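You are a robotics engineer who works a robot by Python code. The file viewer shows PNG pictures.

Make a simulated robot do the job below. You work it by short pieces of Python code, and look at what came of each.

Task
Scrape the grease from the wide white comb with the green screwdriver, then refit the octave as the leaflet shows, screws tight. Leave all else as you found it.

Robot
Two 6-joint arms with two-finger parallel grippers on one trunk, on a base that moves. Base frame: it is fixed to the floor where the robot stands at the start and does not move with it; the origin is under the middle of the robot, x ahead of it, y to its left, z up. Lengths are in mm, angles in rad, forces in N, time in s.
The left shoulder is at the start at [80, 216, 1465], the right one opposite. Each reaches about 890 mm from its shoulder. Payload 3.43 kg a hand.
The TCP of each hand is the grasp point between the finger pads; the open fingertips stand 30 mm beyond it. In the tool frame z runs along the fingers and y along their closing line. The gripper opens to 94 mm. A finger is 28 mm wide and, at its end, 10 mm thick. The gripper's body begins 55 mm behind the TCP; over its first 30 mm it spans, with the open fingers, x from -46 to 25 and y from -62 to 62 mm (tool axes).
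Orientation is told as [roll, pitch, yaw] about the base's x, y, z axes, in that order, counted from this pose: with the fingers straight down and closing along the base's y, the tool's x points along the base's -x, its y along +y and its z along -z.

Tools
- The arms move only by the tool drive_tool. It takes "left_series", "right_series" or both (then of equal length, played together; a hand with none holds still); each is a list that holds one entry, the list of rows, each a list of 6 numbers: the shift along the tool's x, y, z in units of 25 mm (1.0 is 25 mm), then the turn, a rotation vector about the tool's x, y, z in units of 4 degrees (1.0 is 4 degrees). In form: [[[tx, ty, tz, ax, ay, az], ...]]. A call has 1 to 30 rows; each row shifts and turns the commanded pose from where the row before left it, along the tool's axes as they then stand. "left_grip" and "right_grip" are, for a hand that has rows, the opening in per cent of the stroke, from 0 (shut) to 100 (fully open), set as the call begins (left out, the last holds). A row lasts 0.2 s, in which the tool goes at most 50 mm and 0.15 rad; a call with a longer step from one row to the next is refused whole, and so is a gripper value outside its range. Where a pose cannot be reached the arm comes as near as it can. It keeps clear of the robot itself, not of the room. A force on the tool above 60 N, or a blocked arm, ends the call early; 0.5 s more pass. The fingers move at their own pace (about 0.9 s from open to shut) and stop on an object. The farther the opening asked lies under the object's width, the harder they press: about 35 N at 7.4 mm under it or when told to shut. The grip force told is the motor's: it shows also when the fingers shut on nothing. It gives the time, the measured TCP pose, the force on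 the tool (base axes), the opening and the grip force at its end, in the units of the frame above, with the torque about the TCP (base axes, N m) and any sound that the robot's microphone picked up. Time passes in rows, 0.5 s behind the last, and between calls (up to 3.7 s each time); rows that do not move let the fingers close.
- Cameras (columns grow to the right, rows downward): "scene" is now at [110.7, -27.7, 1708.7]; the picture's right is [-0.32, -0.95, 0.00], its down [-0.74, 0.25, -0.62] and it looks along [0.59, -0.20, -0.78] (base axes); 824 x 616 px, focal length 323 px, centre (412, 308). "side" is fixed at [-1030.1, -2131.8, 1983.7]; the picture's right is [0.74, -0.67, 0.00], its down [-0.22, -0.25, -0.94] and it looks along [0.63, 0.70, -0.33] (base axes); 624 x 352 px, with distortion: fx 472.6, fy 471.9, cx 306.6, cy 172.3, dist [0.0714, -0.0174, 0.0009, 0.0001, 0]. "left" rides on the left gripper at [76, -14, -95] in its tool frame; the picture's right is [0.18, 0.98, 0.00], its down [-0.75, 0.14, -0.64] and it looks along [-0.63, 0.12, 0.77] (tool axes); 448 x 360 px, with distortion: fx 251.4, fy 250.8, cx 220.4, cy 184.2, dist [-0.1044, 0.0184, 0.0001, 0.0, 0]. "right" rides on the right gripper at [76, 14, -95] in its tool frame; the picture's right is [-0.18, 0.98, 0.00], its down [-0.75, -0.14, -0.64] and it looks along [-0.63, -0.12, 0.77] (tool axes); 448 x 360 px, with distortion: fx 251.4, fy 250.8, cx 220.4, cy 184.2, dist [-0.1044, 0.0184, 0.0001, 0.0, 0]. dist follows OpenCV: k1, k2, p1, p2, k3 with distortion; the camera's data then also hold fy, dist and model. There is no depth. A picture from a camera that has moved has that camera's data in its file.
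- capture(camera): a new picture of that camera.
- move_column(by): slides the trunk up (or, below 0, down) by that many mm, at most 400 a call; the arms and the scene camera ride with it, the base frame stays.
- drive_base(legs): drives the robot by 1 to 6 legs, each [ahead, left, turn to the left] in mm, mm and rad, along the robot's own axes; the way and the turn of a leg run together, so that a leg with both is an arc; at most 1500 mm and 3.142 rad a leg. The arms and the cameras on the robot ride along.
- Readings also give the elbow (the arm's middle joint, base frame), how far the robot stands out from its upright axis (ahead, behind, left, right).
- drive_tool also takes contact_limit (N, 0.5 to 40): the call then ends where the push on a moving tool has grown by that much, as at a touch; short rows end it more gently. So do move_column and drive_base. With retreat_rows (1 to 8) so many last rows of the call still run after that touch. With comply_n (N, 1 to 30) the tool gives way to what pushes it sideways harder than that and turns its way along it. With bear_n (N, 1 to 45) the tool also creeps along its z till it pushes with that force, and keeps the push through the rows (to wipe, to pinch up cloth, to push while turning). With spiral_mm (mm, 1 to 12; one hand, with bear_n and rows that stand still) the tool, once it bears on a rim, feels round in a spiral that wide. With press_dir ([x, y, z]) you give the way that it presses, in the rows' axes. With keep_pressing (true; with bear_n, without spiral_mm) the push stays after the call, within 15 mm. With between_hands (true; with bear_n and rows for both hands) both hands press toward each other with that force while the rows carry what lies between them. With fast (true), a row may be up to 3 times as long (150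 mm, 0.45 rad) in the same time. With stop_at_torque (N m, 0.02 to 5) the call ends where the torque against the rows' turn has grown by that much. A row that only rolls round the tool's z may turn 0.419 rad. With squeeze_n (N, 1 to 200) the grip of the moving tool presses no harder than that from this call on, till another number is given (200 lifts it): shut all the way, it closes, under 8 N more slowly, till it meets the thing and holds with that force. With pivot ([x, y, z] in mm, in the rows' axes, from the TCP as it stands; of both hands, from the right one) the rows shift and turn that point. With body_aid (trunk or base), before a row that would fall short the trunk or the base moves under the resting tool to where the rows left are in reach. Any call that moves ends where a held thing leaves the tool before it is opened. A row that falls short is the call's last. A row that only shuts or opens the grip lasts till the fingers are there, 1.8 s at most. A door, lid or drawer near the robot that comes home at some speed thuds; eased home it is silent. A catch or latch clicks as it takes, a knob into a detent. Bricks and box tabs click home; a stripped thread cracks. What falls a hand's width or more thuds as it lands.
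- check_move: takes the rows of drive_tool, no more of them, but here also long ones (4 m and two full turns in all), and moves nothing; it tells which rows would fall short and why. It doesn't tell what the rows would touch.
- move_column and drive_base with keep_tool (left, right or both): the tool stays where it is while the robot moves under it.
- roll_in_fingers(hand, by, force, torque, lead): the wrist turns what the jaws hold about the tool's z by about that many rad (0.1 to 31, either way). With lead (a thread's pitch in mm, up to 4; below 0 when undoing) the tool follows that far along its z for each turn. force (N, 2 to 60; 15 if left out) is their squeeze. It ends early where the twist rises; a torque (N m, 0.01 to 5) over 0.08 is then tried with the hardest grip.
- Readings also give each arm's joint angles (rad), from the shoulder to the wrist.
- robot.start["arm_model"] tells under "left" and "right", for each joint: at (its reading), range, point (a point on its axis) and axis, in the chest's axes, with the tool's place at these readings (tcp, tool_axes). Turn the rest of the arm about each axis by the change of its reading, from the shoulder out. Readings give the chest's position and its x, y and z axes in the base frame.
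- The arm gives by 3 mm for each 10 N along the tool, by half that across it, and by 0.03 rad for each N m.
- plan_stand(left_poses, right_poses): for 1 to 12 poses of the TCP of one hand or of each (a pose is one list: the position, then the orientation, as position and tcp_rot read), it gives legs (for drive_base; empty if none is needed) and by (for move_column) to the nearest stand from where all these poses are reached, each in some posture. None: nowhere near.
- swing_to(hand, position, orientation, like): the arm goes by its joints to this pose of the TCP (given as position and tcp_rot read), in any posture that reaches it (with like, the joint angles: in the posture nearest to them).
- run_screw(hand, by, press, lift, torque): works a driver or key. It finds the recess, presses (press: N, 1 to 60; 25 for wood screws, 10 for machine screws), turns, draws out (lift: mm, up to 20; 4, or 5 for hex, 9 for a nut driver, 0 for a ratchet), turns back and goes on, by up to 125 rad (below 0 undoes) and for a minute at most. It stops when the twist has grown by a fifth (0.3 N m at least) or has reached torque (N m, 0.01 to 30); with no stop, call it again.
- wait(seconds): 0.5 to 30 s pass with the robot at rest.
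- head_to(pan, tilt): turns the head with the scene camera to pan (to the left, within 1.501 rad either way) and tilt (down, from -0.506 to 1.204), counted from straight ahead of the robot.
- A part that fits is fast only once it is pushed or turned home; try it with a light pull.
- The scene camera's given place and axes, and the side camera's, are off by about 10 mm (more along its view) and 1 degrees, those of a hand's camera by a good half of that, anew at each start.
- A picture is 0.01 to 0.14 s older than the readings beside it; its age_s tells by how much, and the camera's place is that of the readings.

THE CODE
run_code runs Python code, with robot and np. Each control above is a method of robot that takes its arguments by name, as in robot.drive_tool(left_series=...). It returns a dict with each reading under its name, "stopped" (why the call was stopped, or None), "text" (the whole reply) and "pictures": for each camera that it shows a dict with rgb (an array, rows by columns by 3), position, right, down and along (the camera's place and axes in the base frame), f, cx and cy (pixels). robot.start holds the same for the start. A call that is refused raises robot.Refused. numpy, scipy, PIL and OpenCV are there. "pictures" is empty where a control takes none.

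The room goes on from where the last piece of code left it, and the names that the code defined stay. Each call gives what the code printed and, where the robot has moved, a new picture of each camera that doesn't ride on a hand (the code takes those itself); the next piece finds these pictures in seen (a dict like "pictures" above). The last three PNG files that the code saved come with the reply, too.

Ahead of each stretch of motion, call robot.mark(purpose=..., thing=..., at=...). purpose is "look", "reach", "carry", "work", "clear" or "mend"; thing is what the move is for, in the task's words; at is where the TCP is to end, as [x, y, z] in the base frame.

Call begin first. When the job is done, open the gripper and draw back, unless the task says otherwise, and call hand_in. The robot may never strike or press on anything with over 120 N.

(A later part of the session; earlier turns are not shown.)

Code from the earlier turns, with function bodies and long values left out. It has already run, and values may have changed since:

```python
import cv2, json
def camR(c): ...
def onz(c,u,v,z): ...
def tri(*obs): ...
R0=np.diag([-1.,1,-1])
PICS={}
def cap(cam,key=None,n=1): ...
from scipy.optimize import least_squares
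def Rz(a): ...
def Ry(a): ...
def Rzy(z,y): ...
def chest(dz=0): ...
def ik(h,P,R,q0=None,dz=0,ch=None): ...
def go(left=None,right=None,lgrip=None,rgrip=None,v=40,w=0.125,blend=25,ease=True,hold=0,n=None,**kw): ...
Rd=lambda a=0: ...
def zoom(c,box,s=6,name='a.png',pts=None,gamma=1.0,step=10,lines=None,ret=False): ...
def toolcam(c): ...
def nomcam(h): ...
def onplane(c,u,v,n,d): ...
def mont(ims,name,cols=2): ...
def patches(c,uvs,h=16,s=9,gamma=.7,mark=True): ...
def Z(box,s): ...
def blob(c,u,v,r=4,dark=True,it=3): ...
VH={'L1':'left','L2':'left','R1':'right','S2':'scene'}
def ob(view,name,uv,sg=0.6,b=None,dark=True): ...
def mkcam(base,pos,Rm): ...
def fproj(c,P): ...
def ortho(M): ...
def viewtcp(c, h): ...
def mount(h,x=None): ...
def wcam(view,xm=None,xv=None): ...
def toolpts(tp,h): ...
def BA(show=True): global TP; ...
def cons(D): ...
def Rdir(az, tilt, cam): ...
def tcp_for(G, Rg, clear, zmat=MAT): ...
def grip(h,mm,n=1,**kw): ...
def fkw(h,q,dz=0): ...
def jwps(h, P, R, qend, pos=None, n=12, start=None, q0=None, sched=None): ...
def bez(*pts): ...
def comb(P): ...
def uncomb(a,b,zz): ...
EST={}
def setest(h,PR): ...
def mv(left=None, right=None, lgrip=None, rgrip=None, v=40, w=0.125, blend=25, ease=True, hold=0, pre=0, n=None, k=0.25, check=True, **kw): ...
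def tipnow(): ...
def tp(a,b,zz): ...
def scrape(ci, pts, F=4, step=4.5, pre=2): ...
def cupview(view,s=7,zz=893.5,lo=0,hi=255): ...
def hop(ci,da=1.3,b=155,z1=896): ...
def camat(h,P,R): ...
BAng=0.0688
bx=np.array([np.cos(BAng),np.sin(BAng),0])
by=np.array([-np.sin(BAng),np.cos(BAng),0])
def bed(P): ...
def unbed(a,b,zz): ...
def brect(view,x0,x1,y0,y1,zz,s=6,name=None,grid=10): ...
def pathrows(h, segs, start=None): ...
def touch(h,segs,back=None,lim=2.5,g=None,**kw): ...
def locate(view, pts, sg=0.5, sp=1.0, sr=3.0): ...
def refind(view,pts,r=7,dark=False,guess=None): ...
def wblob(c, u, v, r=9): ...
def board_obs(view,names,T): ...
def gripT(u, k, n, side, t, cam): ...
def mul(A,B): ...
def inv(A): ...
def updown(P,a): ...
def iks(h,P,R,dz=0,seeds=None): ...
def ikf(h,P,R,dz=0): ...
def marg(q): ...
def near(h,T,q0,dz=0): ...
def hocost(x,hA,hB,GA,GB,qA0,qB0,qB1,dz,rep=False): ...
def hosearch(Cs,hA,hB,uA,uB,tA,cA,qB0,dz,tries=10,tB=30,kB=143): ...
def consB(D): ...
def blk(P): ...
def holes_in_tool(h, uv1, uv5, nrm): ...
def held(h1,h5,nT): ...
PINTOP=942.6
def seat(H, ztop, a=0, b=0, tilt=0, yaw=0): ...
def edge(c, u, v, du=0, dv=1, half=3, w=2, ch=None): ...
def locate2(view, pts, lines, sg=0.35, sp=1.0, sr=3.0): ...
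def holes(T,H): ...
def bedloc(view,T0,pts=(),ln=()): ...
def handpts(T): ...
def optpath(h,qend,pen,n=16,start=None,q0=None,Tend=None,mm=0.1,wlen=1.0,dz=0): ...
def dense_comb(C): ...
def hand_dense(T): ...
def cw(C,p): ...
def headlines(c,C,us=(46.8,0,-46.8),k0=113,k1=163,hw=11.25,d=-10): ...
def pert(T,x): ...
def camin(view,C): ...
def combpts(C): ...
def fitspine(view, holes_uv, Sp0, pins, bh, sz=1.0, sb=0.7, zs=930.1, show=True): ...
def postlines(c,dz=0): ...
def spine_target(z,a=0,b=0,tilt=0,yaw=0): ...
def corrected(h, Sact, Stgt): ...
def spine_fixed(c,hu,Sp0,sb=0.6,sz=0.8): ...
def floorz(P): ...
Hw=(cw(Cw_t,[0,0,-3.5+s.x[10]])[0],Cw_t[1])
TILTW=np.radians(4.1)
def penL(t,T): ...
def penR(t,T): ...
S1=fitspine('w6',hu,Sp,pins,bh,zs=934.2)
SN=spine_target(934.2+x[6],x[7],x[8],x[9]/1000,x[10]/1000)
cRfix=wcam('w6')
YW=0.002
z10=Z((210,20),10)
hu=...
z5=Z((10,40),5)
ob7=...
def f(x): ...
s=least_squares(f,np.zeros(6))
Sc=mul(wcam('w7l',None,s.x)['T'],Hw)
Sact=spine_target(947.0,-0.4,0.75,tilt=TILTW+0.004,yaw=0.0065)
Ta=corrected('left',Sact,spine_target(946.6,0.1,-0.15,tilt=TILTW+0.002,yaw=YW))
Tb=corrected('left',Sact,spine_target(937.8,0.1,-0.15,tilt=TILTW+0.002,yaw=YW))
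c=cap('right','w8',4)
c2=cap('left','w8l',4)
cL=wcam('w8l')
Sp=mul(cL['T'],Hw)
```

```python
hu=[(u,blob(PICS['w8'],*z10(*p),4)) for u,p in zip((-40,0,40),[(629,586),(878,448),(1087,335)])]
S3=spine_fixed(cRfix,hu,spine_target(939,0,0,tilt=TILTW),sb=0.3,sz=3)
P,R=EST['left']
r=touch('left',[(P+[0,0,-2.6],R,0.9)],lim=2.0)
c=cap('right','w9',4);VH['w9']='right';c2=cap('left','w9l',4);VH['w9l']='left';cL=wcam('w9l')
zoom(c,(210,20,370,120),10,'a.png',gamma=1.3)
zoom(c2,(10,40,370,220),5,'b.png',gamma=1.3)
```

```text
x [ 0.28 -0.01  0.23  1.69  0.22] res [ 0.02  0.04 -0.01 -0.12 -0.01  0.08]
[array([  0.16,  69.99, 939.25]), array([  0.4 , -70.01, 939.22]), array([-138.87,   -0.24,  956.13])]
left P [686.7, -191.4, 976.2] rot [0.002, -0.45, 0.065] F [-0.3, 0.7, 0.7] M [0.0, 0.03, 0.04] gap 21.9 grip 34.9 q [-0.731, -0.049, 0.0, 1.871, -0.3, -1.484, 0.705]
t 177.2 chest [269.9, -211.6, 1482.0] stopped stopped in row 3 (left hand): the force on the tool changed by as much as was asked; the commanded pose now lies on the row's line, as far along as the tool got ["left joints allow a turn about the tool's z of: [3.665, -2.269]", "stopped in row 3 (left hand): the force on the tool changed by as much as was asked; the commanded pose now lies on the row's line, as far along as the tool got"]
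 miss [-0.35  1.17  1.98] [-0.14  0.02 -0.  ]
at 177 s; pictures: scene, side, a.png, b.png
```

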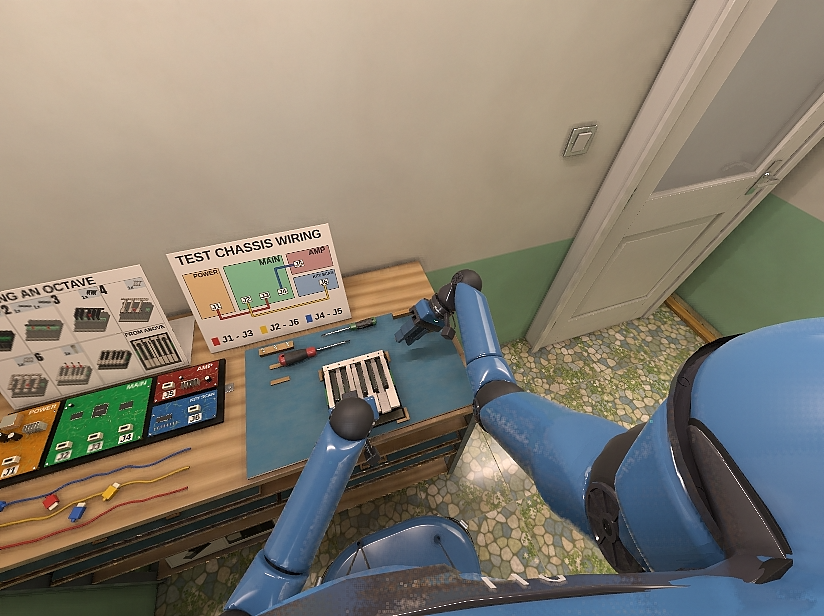

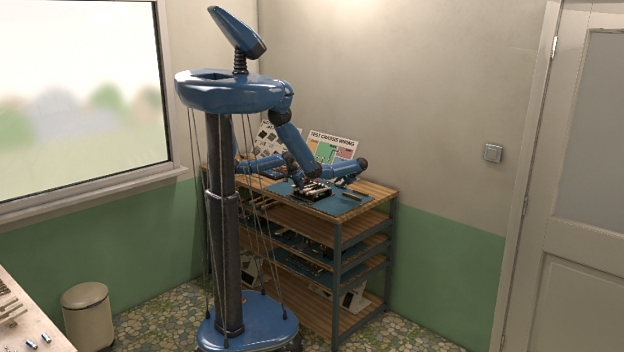

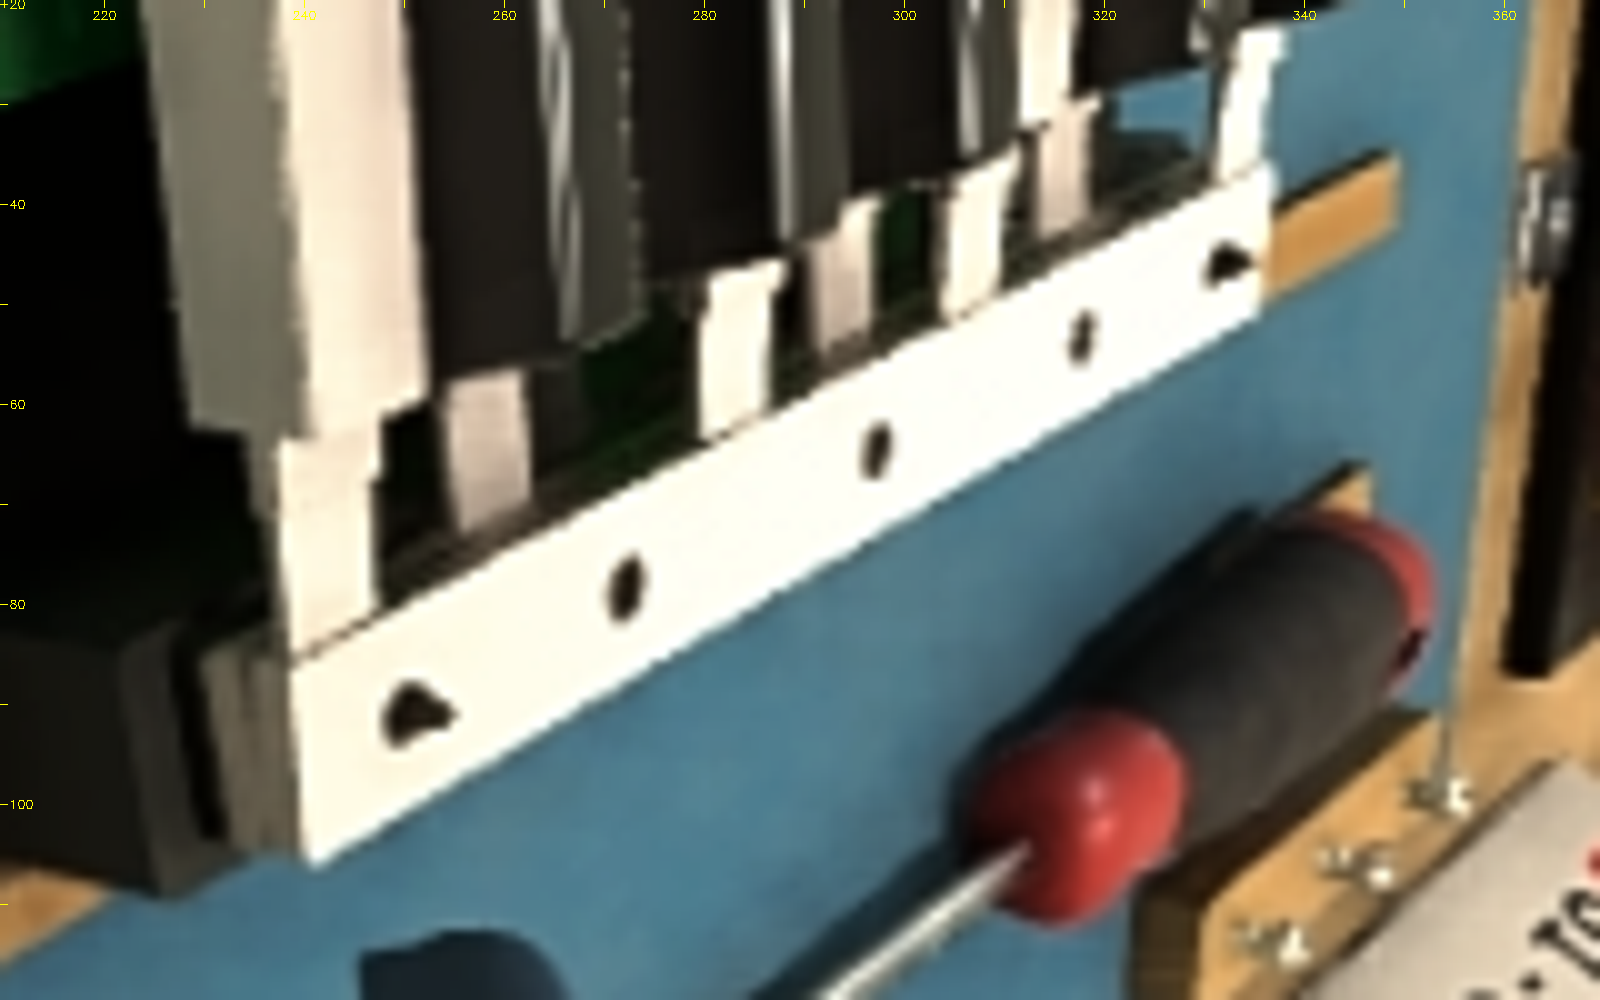

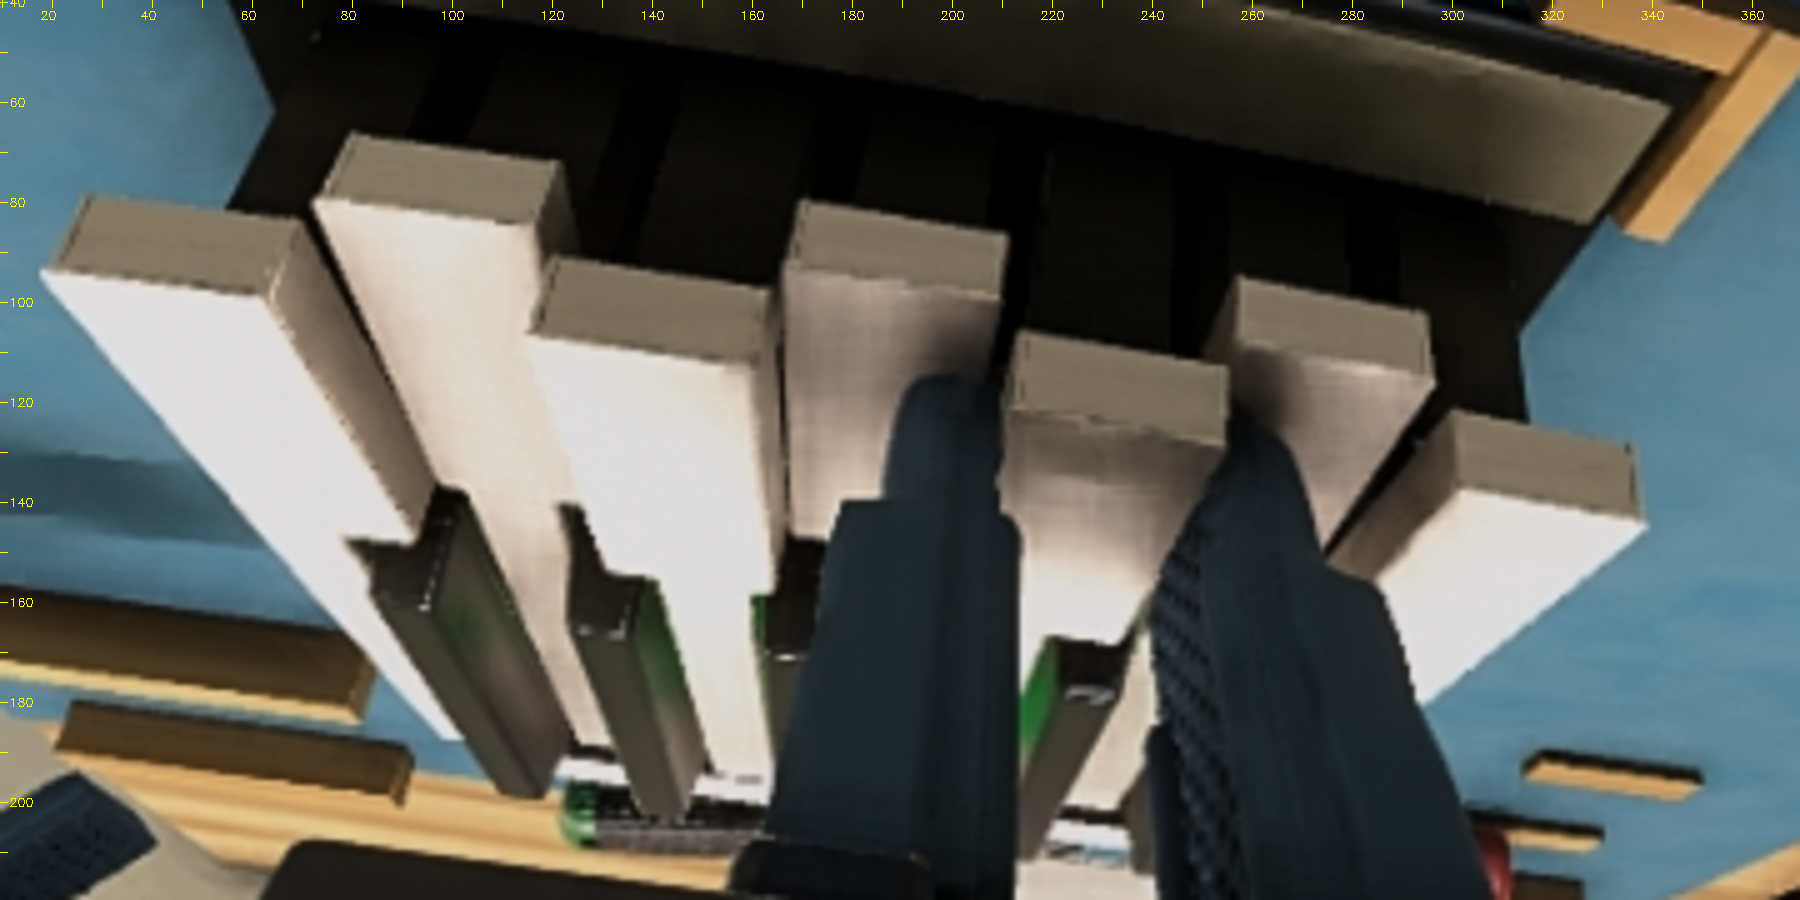

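```python
P,R=EST['left'];Pb=P+[-6,2,36]
robot.mark(purpose='clear',thing='wide white comb',at=[float(x) for x in Pb])
r=mv(left=[(P+[0,0,14],R),(Pb,R)],lgrip=29,pre=3,v=14,n=4,blend=8)
print([l for l in r['text'].split('\n') if 'heard' in l])
c=cap('right','wa',4);VH['wa']='right';c2=cap('left','wal',4);VH['wal']='left';cL=wcam('wal')
zoom(c,(210,20,370,120),10,'a.png',gamma=1.3)
zoom(c2,(10,20,370,220),5,'b.png',gamma=1.8)
```

```text
left P [681.2, -191.9, 1012.9] rot [0.002, -0.45, 0.065] F [-0.5, -0.7, 0.1] M [0.03, 0.03, 0.02] gap 28.9 grip 0.1 q [-0.74, -0.044, 0.0, 1.983, -0.302, -1.595, 0.681]
t 179.5 chest [269.9, -211.6, 1482.0] stopped None ["left joints allow a turn about the tool's z of: [3.665, -2.269]"]
 miss left [ 0.24 -1.63  0.7 ] [-0.14  0.02 -0.  ]
[]
at 179 s; pictures: scene, side, a.png, b.png
```

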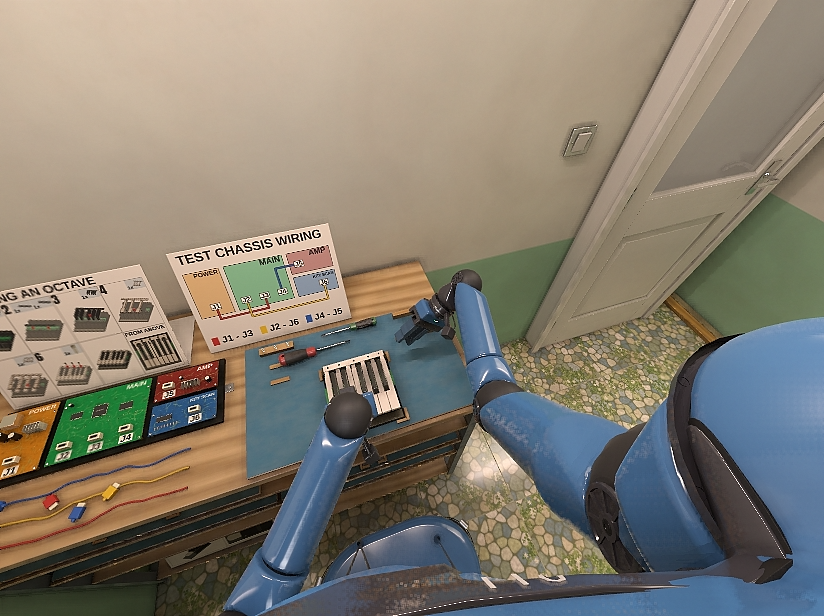

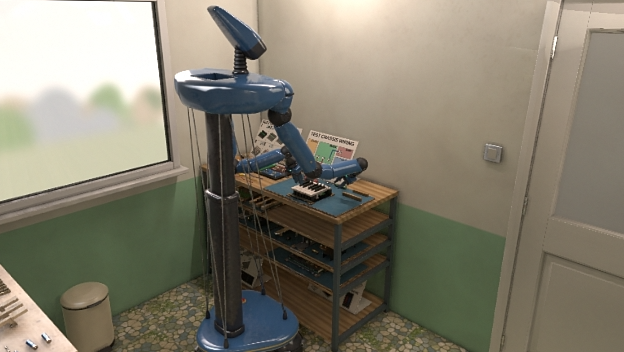

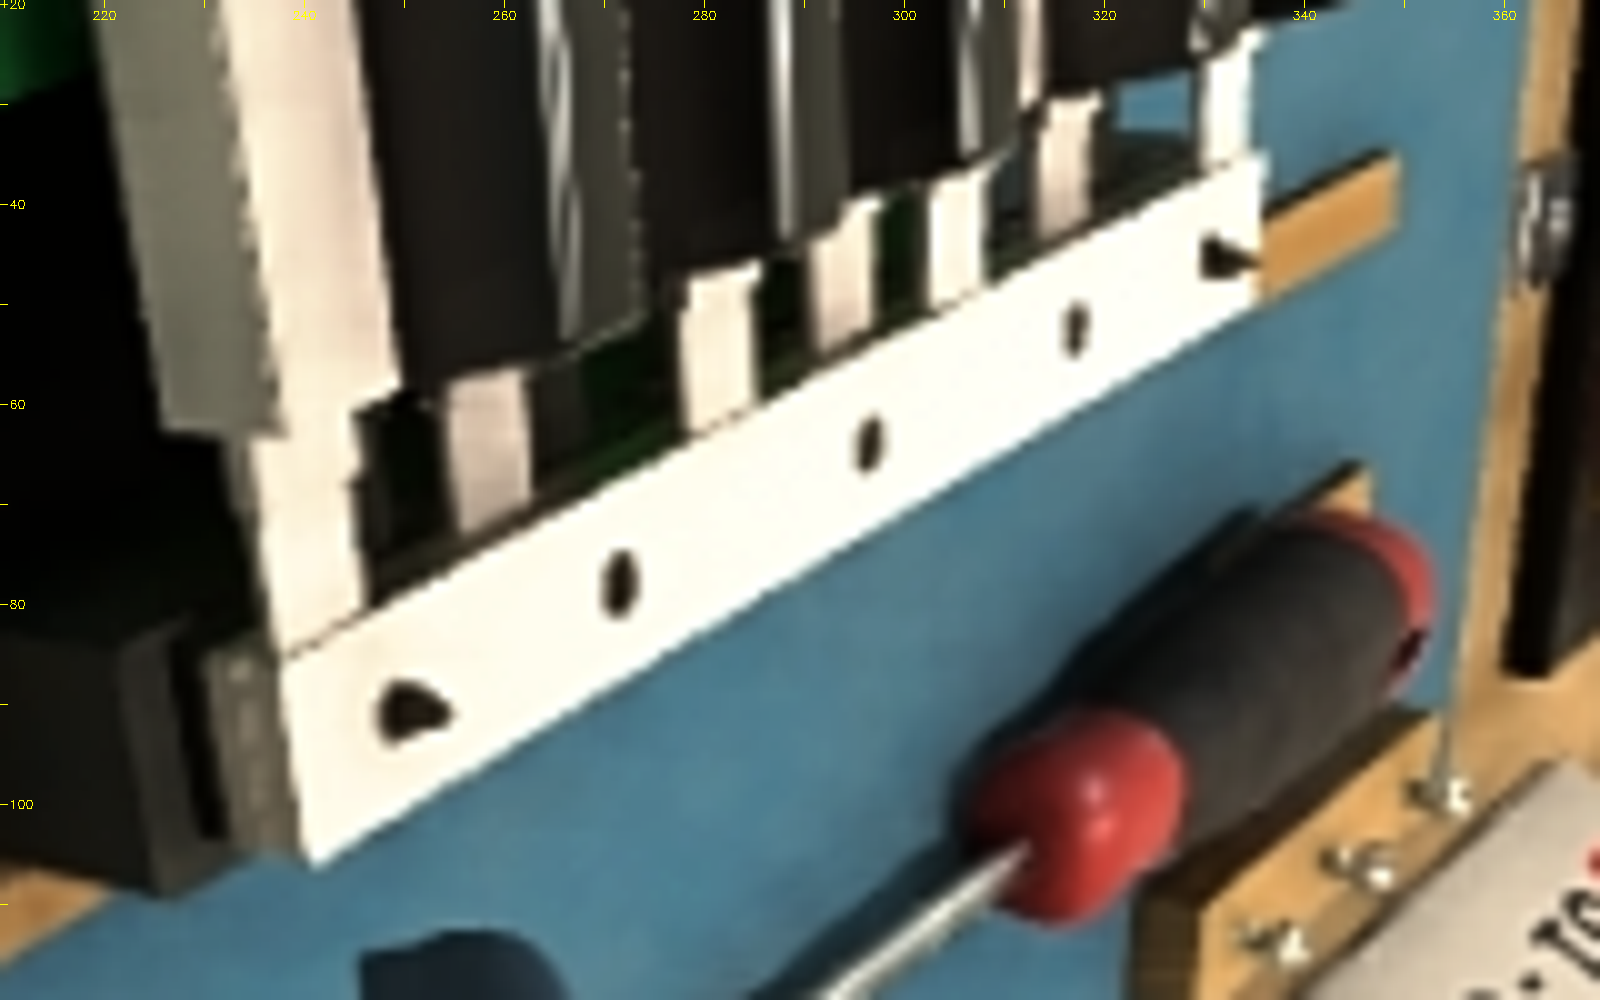

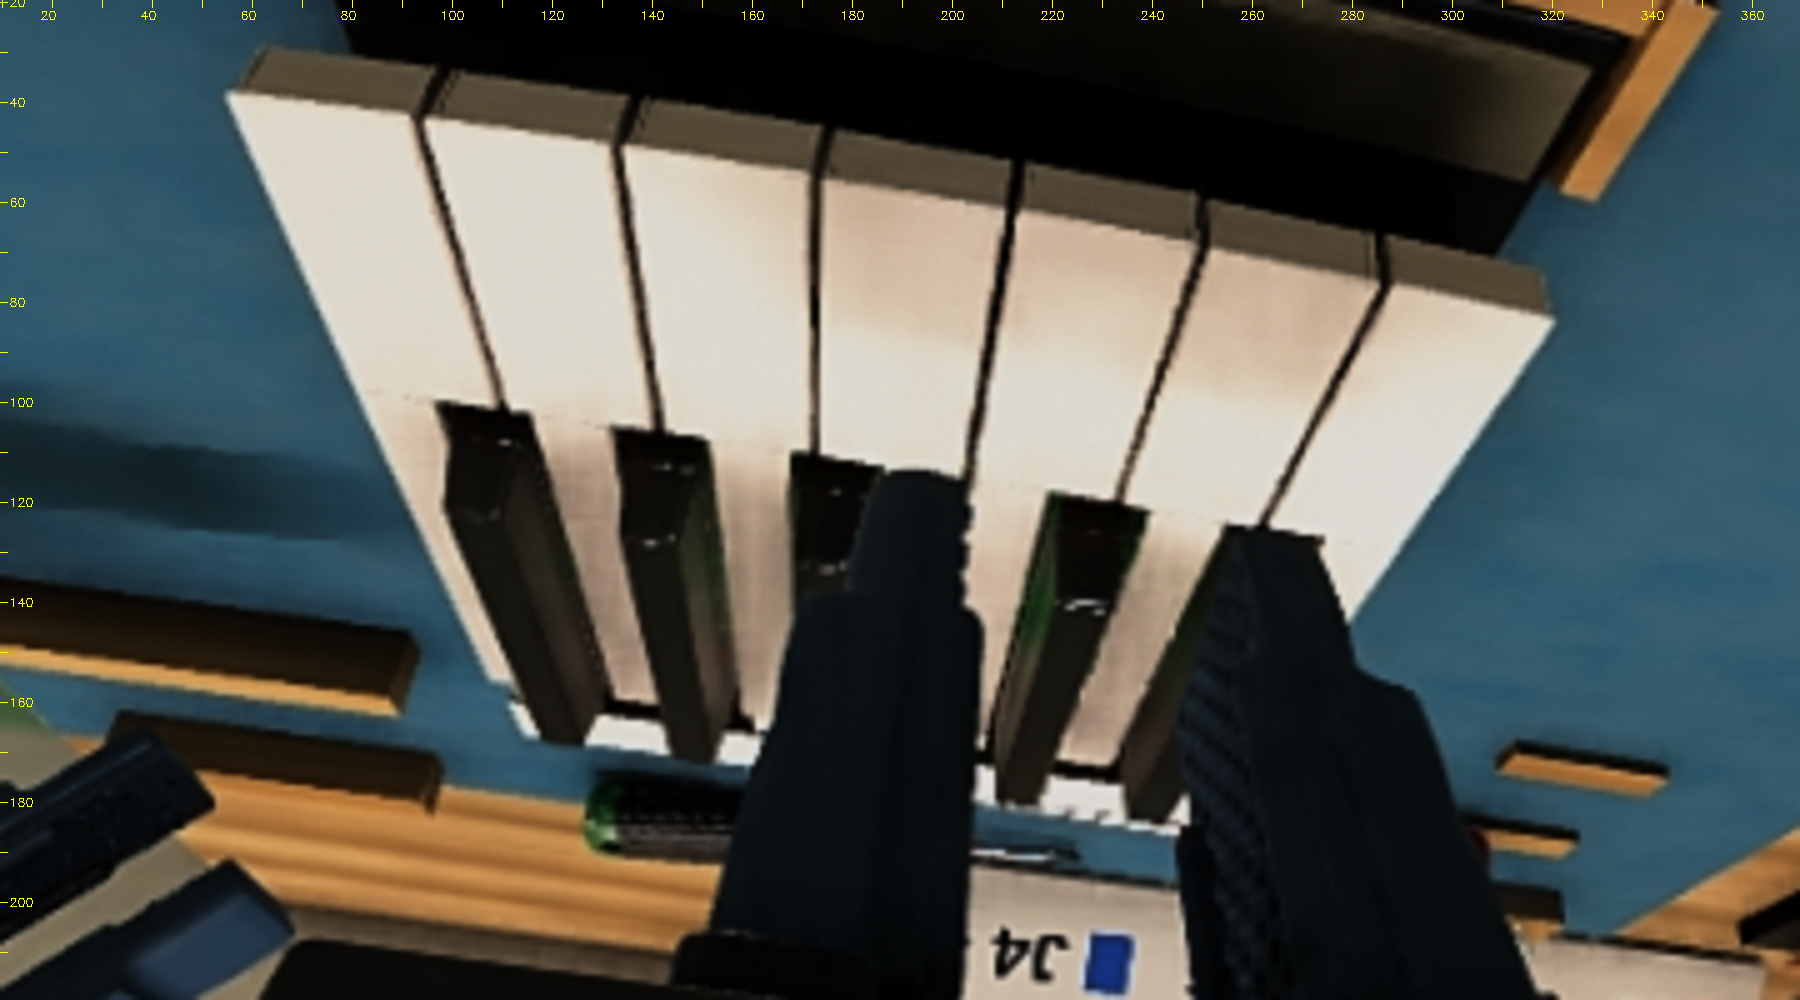

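```python
hu=[(u,blob(PICS['wa'],*z10(*p),4)) for u,p in zip((-40,0,40),[(619,584),(869,444),(1075,329)])]
SW=spine_fixed(cRfix,hu,spine_target(938,0,0),sb=0.3,sz=3)
guess=[np.array([962,-20,913.]),np.array([964,15,913.]),np.array([966,50,913.])]
for k in PICS:
    if VH[k]=='scene': continue
    try: c=wcam(k)
    except Exception as e: continue
    W=np.array(guess);q=(W-c['position'])@camR(c);uv=fproj(c,W)
    ok=(q[:,2]>0)&(np.abs(q[:,0]/q[:,2])<1.1)&(np.abs(q[:,1]/q[:,2])<1)&(uv[:,0]>0)&(uv[:,0]<448)&(uv[:,1]>0)&(uv[:,1]<235)
    if ok.any(): print(k,np.round(c['position']),np.round(np.linalg.norm(W[1]-c['position'])),np.round(uv).tolist())
```

```text
x [-0.06  0.02  0.21  4.61 -1.74] res [-0.09 -0.01  0.01 -0.06  0.08  0.09]
[array([ -0.39,  70.02, 938.09]), array([  0.26, -69.98, 938.33]), array([-140.06,   -0.61,  945.11])]
L1 [ 726. -259. 1138.] 427.0 [[337.0, 235.0], [355.0, 238.0], [373.0, 242.0]]
L2 [ 726.  -34. 1126.] 323.0 [[184.0, 196.0], [211.0, 202.0], [237.0, 208.0]]
R2 [ 983. -406. 1009.] 432.0 [[248.0, 189.0], [246.0, 194.0], [245.0, 199.0]]
R3 [ 978. -377.  961.] 395.0 [[251.0, 217.0], [249.0, 220.0], [247.0, 223.0]]
R4 [ 979. -377.  962.] 395.0 [[252.0, 216.0], [250.0, 219.0], [248.0, 222.0]]
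R5 [ 979. -377. 1131.] 449.0 [[237.0, 112.0], [236.0, 123.0], [236.0, 132.0]]
R16 [ 978. -377.  976.] 398.0 [[250.0, 207.0], [248.0, 211.0], [247.0, 214.0]]
R17 [ 981. -400. 1014.] 427.0 [[248.0, 186.0], [246.0, 191.0], [245.0, 196.0]]
R18 [ 981. -400. 1013.] 427.0 [[248.0, 186.0], [247.0, 191.0], [245.0, 196.0]]
R19 [ 981. -400. 1013.] 427.0 [[248.0, 186.0], [247.0, 191.0], [245.0, 196.0]]
L16 [ 743.   95. 1069.] 282.0 [[425.0, 202.0], [453.0, 173.0], [486.0, 139.0]]
L17 [ 743.   94. 1070.] 282.0 [[425.0, 200.0], [453.0, 172.0], [486.0, 138.0]]
L19 [ 728.   90. 1065.] 291.0 [[443.0, 201.0], [472.0, 172.0], [508.0, 138.0]]
R30 [ 729. -209. 1099.] 374.0 [[404.0, 220.0], [431.0, 219.0], [457.0, 217.0]]
ho1 [ 602. -160. 1286.] 548.0 [[243.0, 204.0], [246.0, 189.0], [249.0, 175.0]]
ho2 [ 615. -121. 1264.] 513.0 [[243.0, 220.0], [247.0, 204.0], [250.0, 188.0]]
ho3 [ 614. -121. 1263.] 513.0 [[243.0, 220.0], [246.0, 203.0], [250.0, 188.0]]
ho4 [ 614. -121. 1263.] 514.0 [[244.0, 220.0], [247.0, 203.0], [250.0, 188.0]]
n1 [ 577. -212. 1060.] 473.0 [[348.0, 168.0], [368.0, 166.0], [387.0, 165.0]]
n2 [ 579. -210. 1039.] 464.0 [[355.0, 192.0], [376.0, 191.0], [395.0, 189.0]]
n3 [ 580. -212. 1025.] 460.0 [[357.0, 200.0], [377.0, 198.0], [397.0, 196.0]]
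n4 [ 572. -215. 1057.] 476.0 [[351.0, 185.0], [370.0, 183.0], [389.0, 181.0]]
w3 [ 738. -431. 1105.] 536.0 [[105.0, 162.0], [104.0, 152.0], [103.0, 143.0]]
w5 [ 731. -482. 1083.] 574.0 [[112.0, 141.0], [111.0, 133.0], [109.0, 126.0]]
w6 [ 785. -426. 1072.] 502.0 [[340.0, 113.0], [348.0, 108.0], [356.0, 103.0]]
w6l [ 578. -217. 1082.] 482.0 [[284.0, 192.0], [301.0, 195.0], [317.0, 198.0]]
w7 [ 786. -426. 1072.] 501.0 [[339.0, 114.0], [347.0, 109.0], [355.0, 104.0]]
w7l [ 581. -219. 1042.] 467.0 [[282.0, 221.0], [300.0, 223.0], [316.0, 226.0]]
w8 [ 786. -426. 1072.] 501.0 [[339.0, 114.0], [347.0, 109.0], [355.0, 104.0]]
w8l [ 580. -218. 1033.] 465.0 [[284.0, 224.0], [301.0, 227.0], [318.0, 229.0]]
w9 [ 786. -426. 1072.] 501.0 [[339.0, 114.0], [347.0, 109.0], [355.0, 104.0]]
w9l [ 580. -218. 1033.] 465.0 [[284.0, 225.0], [301.0, 227.0], [318.0, 230.0]]
wa [ 786. -426. 1072.] 501.0 [[339.0, 114.0], [347.0, 109.0], [355.0, 104.0]]
wal [ 574. -217. 1069.] 480.0 [[282.0, 206.0], [298.0, 209.0], [314.0, 212.0]]
at 179 s; pictures: none, as the robot has not moved
```

```python
boxes={'L2':(170,175,260,235),'R30':(385,190,448,232),'L17':(385,170,448,212),'wa':(320,85,383,127),'n4':(335,165,398,207),'ho1':(215,170,278,212)}
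ims=[]
for k,b_ in boxes.items():
    s_=9 if k=='L2' else 9*90/63
    im=zoom(PICS[k],b_,s_,ret=True,gamma=1.3);cv2.putText(im,k,(700,520),0,1,(255,0,255),2);ims.append(im[:535,:805])
mont(ims,'a.png')
```

```text
at 179 s; pictures: a.png
```

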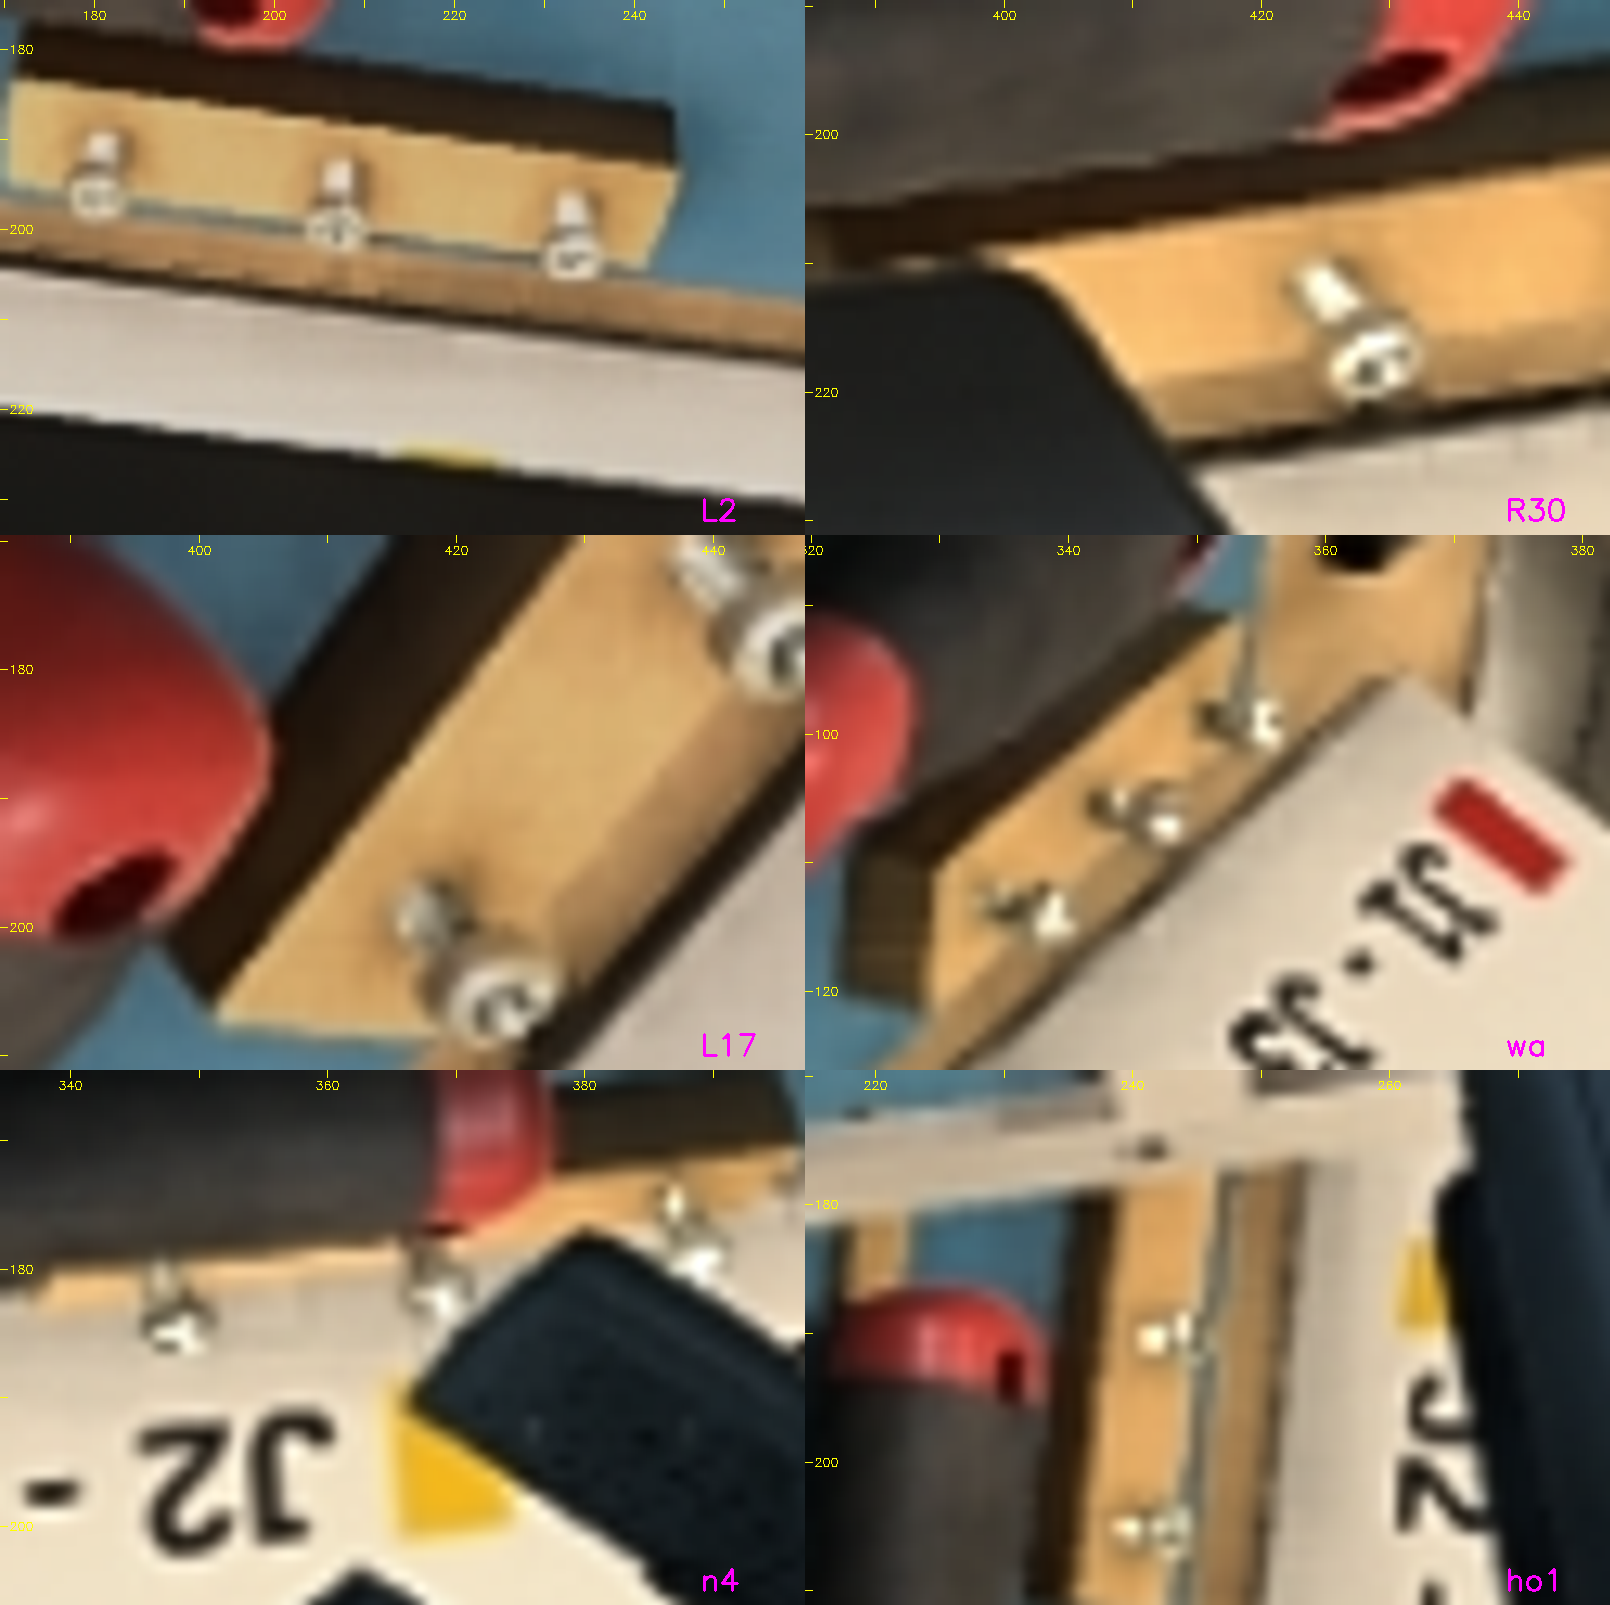

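```python
def mp(k,X,Y):
    i=list(boxes).index(k);s_=9 if k=='L2' else 9*90/63
    return (wcam(k) if k!='wa' else cRfix,*Z(boxes[k],s_)(X-805*(i%2),Y-535*(i//2)))
SH=[tri(mp('L2',97,198),mp('L17',502,1003),mp('wa',1055,917),mp('n4',175,1336),mp('ho1',1180,1528)),
    tri(mp('L2',336,231),mp('R30',1375,367),mp('L17',788,655),mp('wa',1170,818),mp('n4',446,1305),mp('ho1',1200,1338)),
    tri(mp('L2',571,260),mp('wa',1265,722),mp('n4',698,1265))]
SF=[tri(mp('L2',102,143),mp('L17',420,905),mp('wa',990,908),mp('ho1',1125,1528)),tri(mp('L2',340,172),mp('R30',1315,275),mp('wa',1103,808),mp('ho1',1150,1338)),tri(mp('L2',571,203),mp('wa',1205,718),mp('n4',675,1195))]
for a in SH+SF: print(a)
for i in range(3):
    for yaw in(0.0,):
        T=(SH[i][0]+[0,0,24],R0 if 'R0' in globals() and not callable(R0) else None);print(i,[(dz,near('left',(T[0],Rz(BAng)@R0),None,dz)) for dz in(0,)])
for b in(40,0,-40):
    print(b,near('left',(unbed(0,b,970),Rz(BAng)@R0),None),near('left',(unbed(0,b,1115),Rz(BAng)@R0),None),near('left',(unbed(0,b,1115),Rz(BAng)@R0),None,25),near('right',(unbed(0,b,1115),Rz(BAng)@R0),None))
```

```text
(array([962.54, -24.18, 914.26]), [0.5, 1.3, 1.2, 1.0, 2.2])
(array([959.42,   9.14, 915.09]), [0.4, 0.2, 1.1, 1.2, 1.3, 1.2])
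(array([957.16,  43.13, 913.69]), [1.0, 0.8, 0.8])
(array([961.83, -24.24, 904.66]), [1.0, 0.7, 1.1, 2.2])
(array([959.7 ,  10.01, 904.03]), [1.2, 0.4, 0.7, 1.2])
(array([957.33,  43.44, 903.94]), [0.7, 0.7, 1.0])
0 [(0, None)]
1 [(0, None)]
2 [(0, None)]
40 [-0.4   0.52  0.    1.13 -0.   -1.65  0.4 ] [-0.4   0.6   0.    1.46 -0.   -2.06  0.4 ] [-0.4   0.58  0.    1.42 -0.   -1.99  0.4 ] [-0.43  0.62  0.    1.42 -0.   -2.04  0.43]
0 [-0.46  0.59  0.    1.02 -0.   -1.61  0.47] [-0.46  0.65  0.    1.38 -0.   -2.02  0.47] [-0.46  0.62  0.    1.33 -0.   -1.96  0.47] [-0.36  0.58  0.    1.49 -0.   -2.07  0.36]
-40 [-0.53  0.66  0.    0.89 -0.   -1.55  0.53] [-0.53  0.7   0.    1.27 -0.   -1.97  0.53] [-0.53  0.68  0.    1.23 -0.   -1.91  0.53] [-0.29  0.55  0.    1.55 -0.   -2.1   0.28]
at 179 s; pictures: none, as the robot has not moved
```

```python
SCR=[np.array([962.3,-24.2,914.4]),np.array([959.6,9.5,914.4]),np.array([957.2,43.3,914.4])]
RV=Rz(BAng)@R0
def ikq(h,P,R,dz,q0=None):
    q,e,m=ik(h,P,R,np.array([-.3,.6,0,1.0,0,-1.6,.3]) if q0 is None else q0,dz);return '%s e%.0f m%.2f'%(np.round(q[[0,1,3,5]],2),e,m)
for dz in(0,-20,-40,-60,-80,-100):
    print(dz,ikq('left',SCR[0]+[0,0,23],RV,dz),'|',ikq('left',SCR[0]+[0,0,70],RV,dz),'|',ikq('left',unbed(0,40,968),RV,dz),'|',ikq('left',unbed(0,40,995),RV,dz))
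c0,A0=chest(0)
for back in(0,30,60):
  for z in(1100,1120,1135):
    print(back,z,[ikq('left',unbed(back,b,z),RV,25) for b in(40,-40)])
```

```text
0 [-0.12  0.97  0.22 -1.14] e26 m0.18 | [-0.12  1.03  0.22 -1.24] e7 m0.18 | [-0.4   0.52  1.12 -1.64] e0 m0.36 | [-0.4   0.52  1.2  -1.73] e0 m0.28
-20 [-0.12  0.99  0.22 -1.18] e17 m0.18 | [-0.12  1.06  0.22 -1.28] e0 m0.18 | [-0.4   0.52  1.18 -1.71] e0 m0.30 | [-0.4   0.53  1.26 -1.79] e0 m0.22
-40 [-0.12  1.02  0.22 -1.22] e10 m0.18 | [-0.12  0.95  0.51 -1.46] e0 m0.48 | [-0.4   0.53  1.24 -1.77] e0 m0.24 | [-0.4   0.54  1.31 -1.85] e0 m0.16
-60 [-0.12  1.05  0.22 -1.26] e3 m0.18 | [-0.12  0.92  0.63 -1.55] e0 m0.45 | [-0.4   0.53  1.29 -1.83] e0 m0.18 | [-0.4   0.55  1.35 -1.9 ] e0 m0.11
-80 [-0.12  0.97  0.45 -1.42] e0 m0.42 | [-0.12  0.91  0.72 -1.63] e0 m0.38 | [-0.4   0.54  1.34 -1.88] e0 m0.13 | [-0.4   0.56  1.39 -1.95] e0 m0.05
-100 [-0.12  0.93  0.6  -1.52] e0 m0.48 | [-0.12  0.91  0.79 -1.69] e0 m0.31 | [-0.4   0.56  1.38 -1.94] e0 m0.07 | [-0.4   0.58  1.43 -2.01] e0 m0.00
0 1100 ['[-0.4   0.56  1.39 -1.95] e0 m0.05', '[-0.53  0.67  1.2  -1.87] e0 m0.14']
0 1120 ['[-0.4   0.58  1.43 -2.01] e0 m0.00', '[-0.53  0.69  1.24 -1.92] e0 m0.08']
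0 1135 ['[-0.4   0.59  1.43 -2.01] e10 m0.00', '[-0.53  0.7   1.26 -1.96] e0 m0.05']
30 1100 ['[-0.38  0.65  1.25 -1.89] e0 m0.12', '[-0.5   0.76  1.03 -1.79] e0 m0.21']
30 1120 ['[-0.38  0.66  1.28 -1.94] e0 m0.06', '[-0.5   0.77  1.08 -1.85] e0 m0.16']
30 1135 ['[-0.38  0.67  1.31 -1.98] e0 m0.02', '[-0.5   0.78  1.11 -1.89] e0 m0.12']
60 1100 ['[-0.36  0.74  1.08 -1.81] e0 m0.19', '[-0.48  0.87  0.82 -1.69] e0 m0.31']
60 1120 ['[-0.36  0.75  1.12 -1.87] e0 m0.14', '[-0.48  0.88  0.88 -1.75] e0 m0.25']
60 1135 ['[-0.36  0.76  1.15 -1.91] e0 m0.10', '[-0.48  0.88  0.91 -1.79] e0 m0.21']
at 179 s; pictures: none, as the robot has not moved
```

```python
c=cap('scene','S15',3);VH['S15']='scene';cS=wcam('S15')
print('sign base',onz(wcam('L2'),210,208.3,890.5),onz(cRfix,365.8,95.3,890.5),onz(cS,212,352,890.5))
print('J1 red square',tri((cRfix,373.5,108),(cS,215.5,341),(wcam('n1'),435,168.5)))
print('top-left',tri((cS,167,253),(wcam('w5'),205,88)))
TS=np.radians(12);RS=Rz(BAng)@Ry(-TS)@R0;print(RS)
def screw_tcp(top,R=None,xo=3.0,depth=6.0):
    R=RS if R is None else R
    return np.array(top)-R@[xo,0,29.3-depth]
for p in SCR: print(screw_tcp(p),ikq('left',screw_tcp(p),RS,0),ikq('left',screw_tcp(p+[0,0,45]),RS,0))
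for b in(40,-40): print(ikq('left',screw_tcp(unbed(0,b,946)),RS,0),ikq('left',screw_tcp(unbed(0,b,985)),RS,0))
zoom(c,(150,210,420,440),5,'a.png',step=20)
```

```text
sign base [1002.93   21.93  890.5 ] [991.89 173.46 890.5 ] [998.48 192.3  890.5 ]
J1 red square (array([1018.39,  176.74,  911.95]), [0.5, 1.4, 1.8])
top-left (array([1147.58,  205.6 , 1144.77]), [1.6, 1.6])
[[-0.98 -0.07  0.21]
 [-0.07  1.    0.01]
 [-0.21  0.   -0.98]]
[960.39 -24.33 937.81] [-0.13  0.8   0.5  -1.1 ] e0 m0.47 [-0.13  0.72  0.8  -1.32] e0 m0.69
[957.69   9.37 937.81] [-0.07  0.77  0.56 -1.13] e0 m0.53 [-0.07  0.71  0.83 -1.33] e0 m0.68
[955.29  43.17 937.81] [-0.01  0.76  0.58 -1.14] e0 m0.55 [-0.01  0.7   0.85 -1.34] e0 m0.67
[-0.43  0.39  1.32 -1.52] e0 m0.48 [-0.43  0.4   1.43 -1.64] e0 m0.37
[-0.57  0.52  1.12 -1.46] e0 m0.55 [-0.57  0.52  1.24 -1.58] e0 m0.43
at 179 s; pictures: a.png
```

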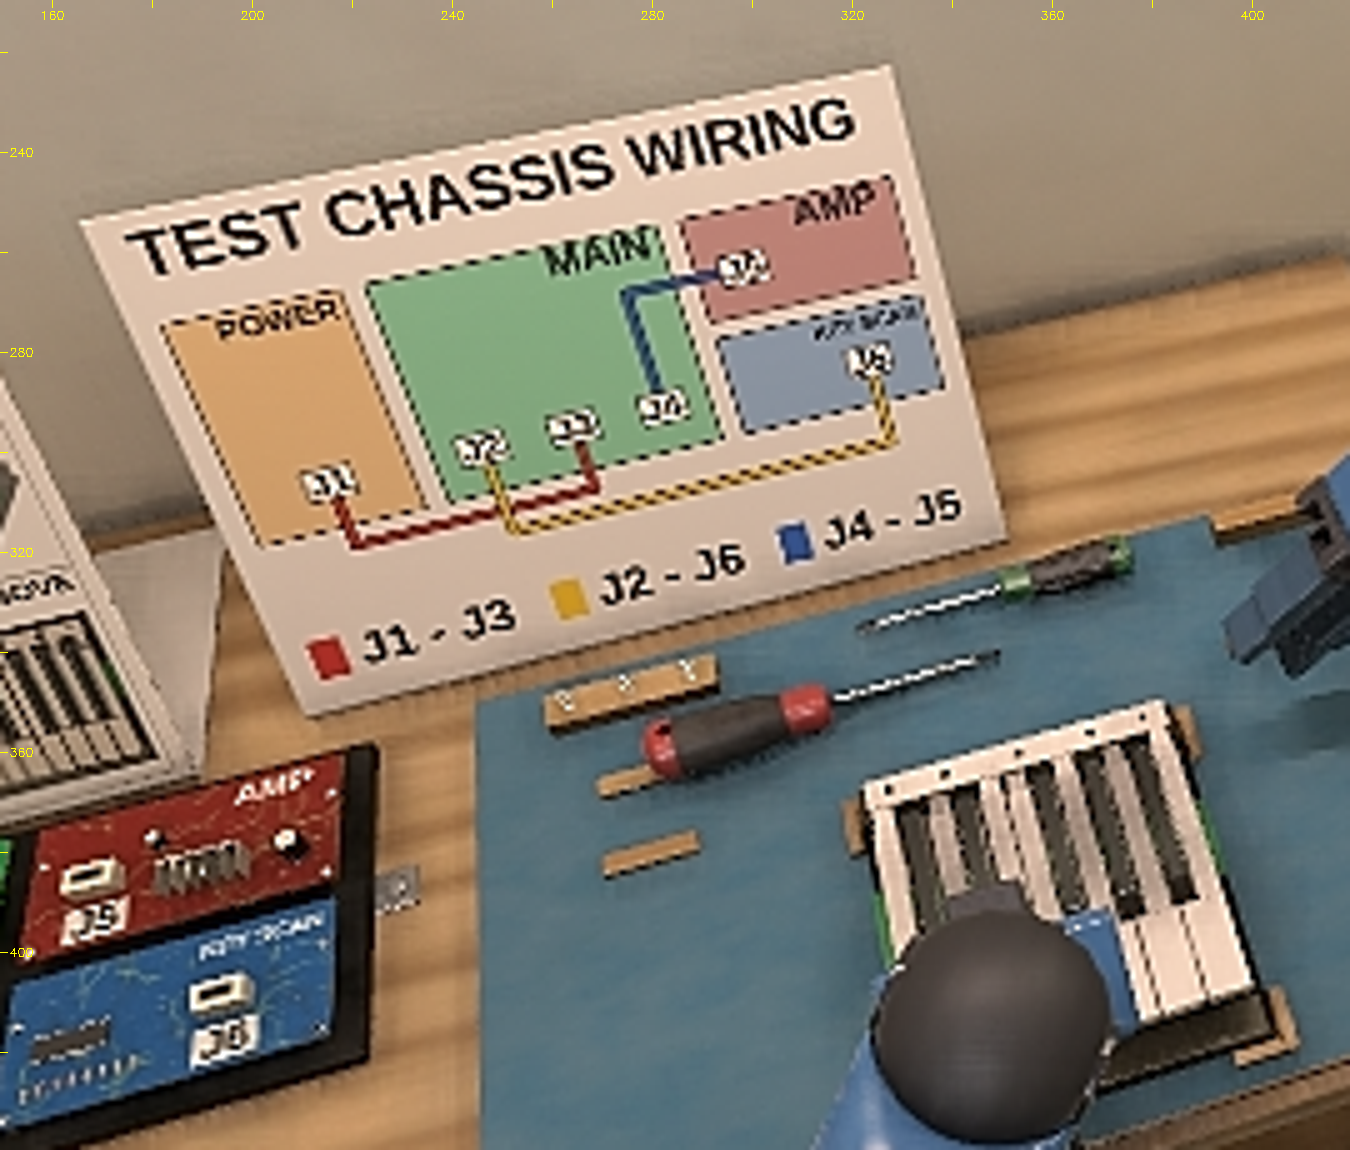

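```python
G=screw_tcp(SCR[0]);Pp=G+[0,0,20]
P,R=EST['left'];mid=np.array([905,-58,1012.])
robot.mark(purpose='reach',thing='first screw',at=[float(x) for x in G])
r=mv(left=[(mid,Rz(BAng)@Ry(-np.radians(15))@R0),(Pp+[0,0,12],RS),(Pp,RS)],lgrip=17,v=42,blend=40,hold=1)
c=cap('left','s1',4);VH['s1']='left';cL=wcam('s1')
c2=cap('right','s1r',4);VH['s1r']='right'
zoom(c,(140,40,320,170),8,'a.png',pts=fproj(cL,np.array(SCR+[p-[0,0,10.4] for p in SCR])))
zoom(c2,(310,70,410,140),10,'b.png')
```

```text
left P [957.4, -24.1, 957.5] rot [0.001, -0.209, 0.068] F [-0.6, -0.2, 0.4] M [0.01, 0.0, 0.02] gap 16.7 grip 0.0 q [-0.127, 0.752, 0.0, 0.672, -0.03, -1.216, 0.138]
t 182.1 chest [269.9, -211.6, 1482.0] stopped None ["left joints allow a turn about the tool's z of: [3.142, -2.793]"]
 miss left [-2.99  0.23 -0.31] [ 0.05  0.03 -0.03]
at 182 s; pictures: scene, side, a.png, b.png
```

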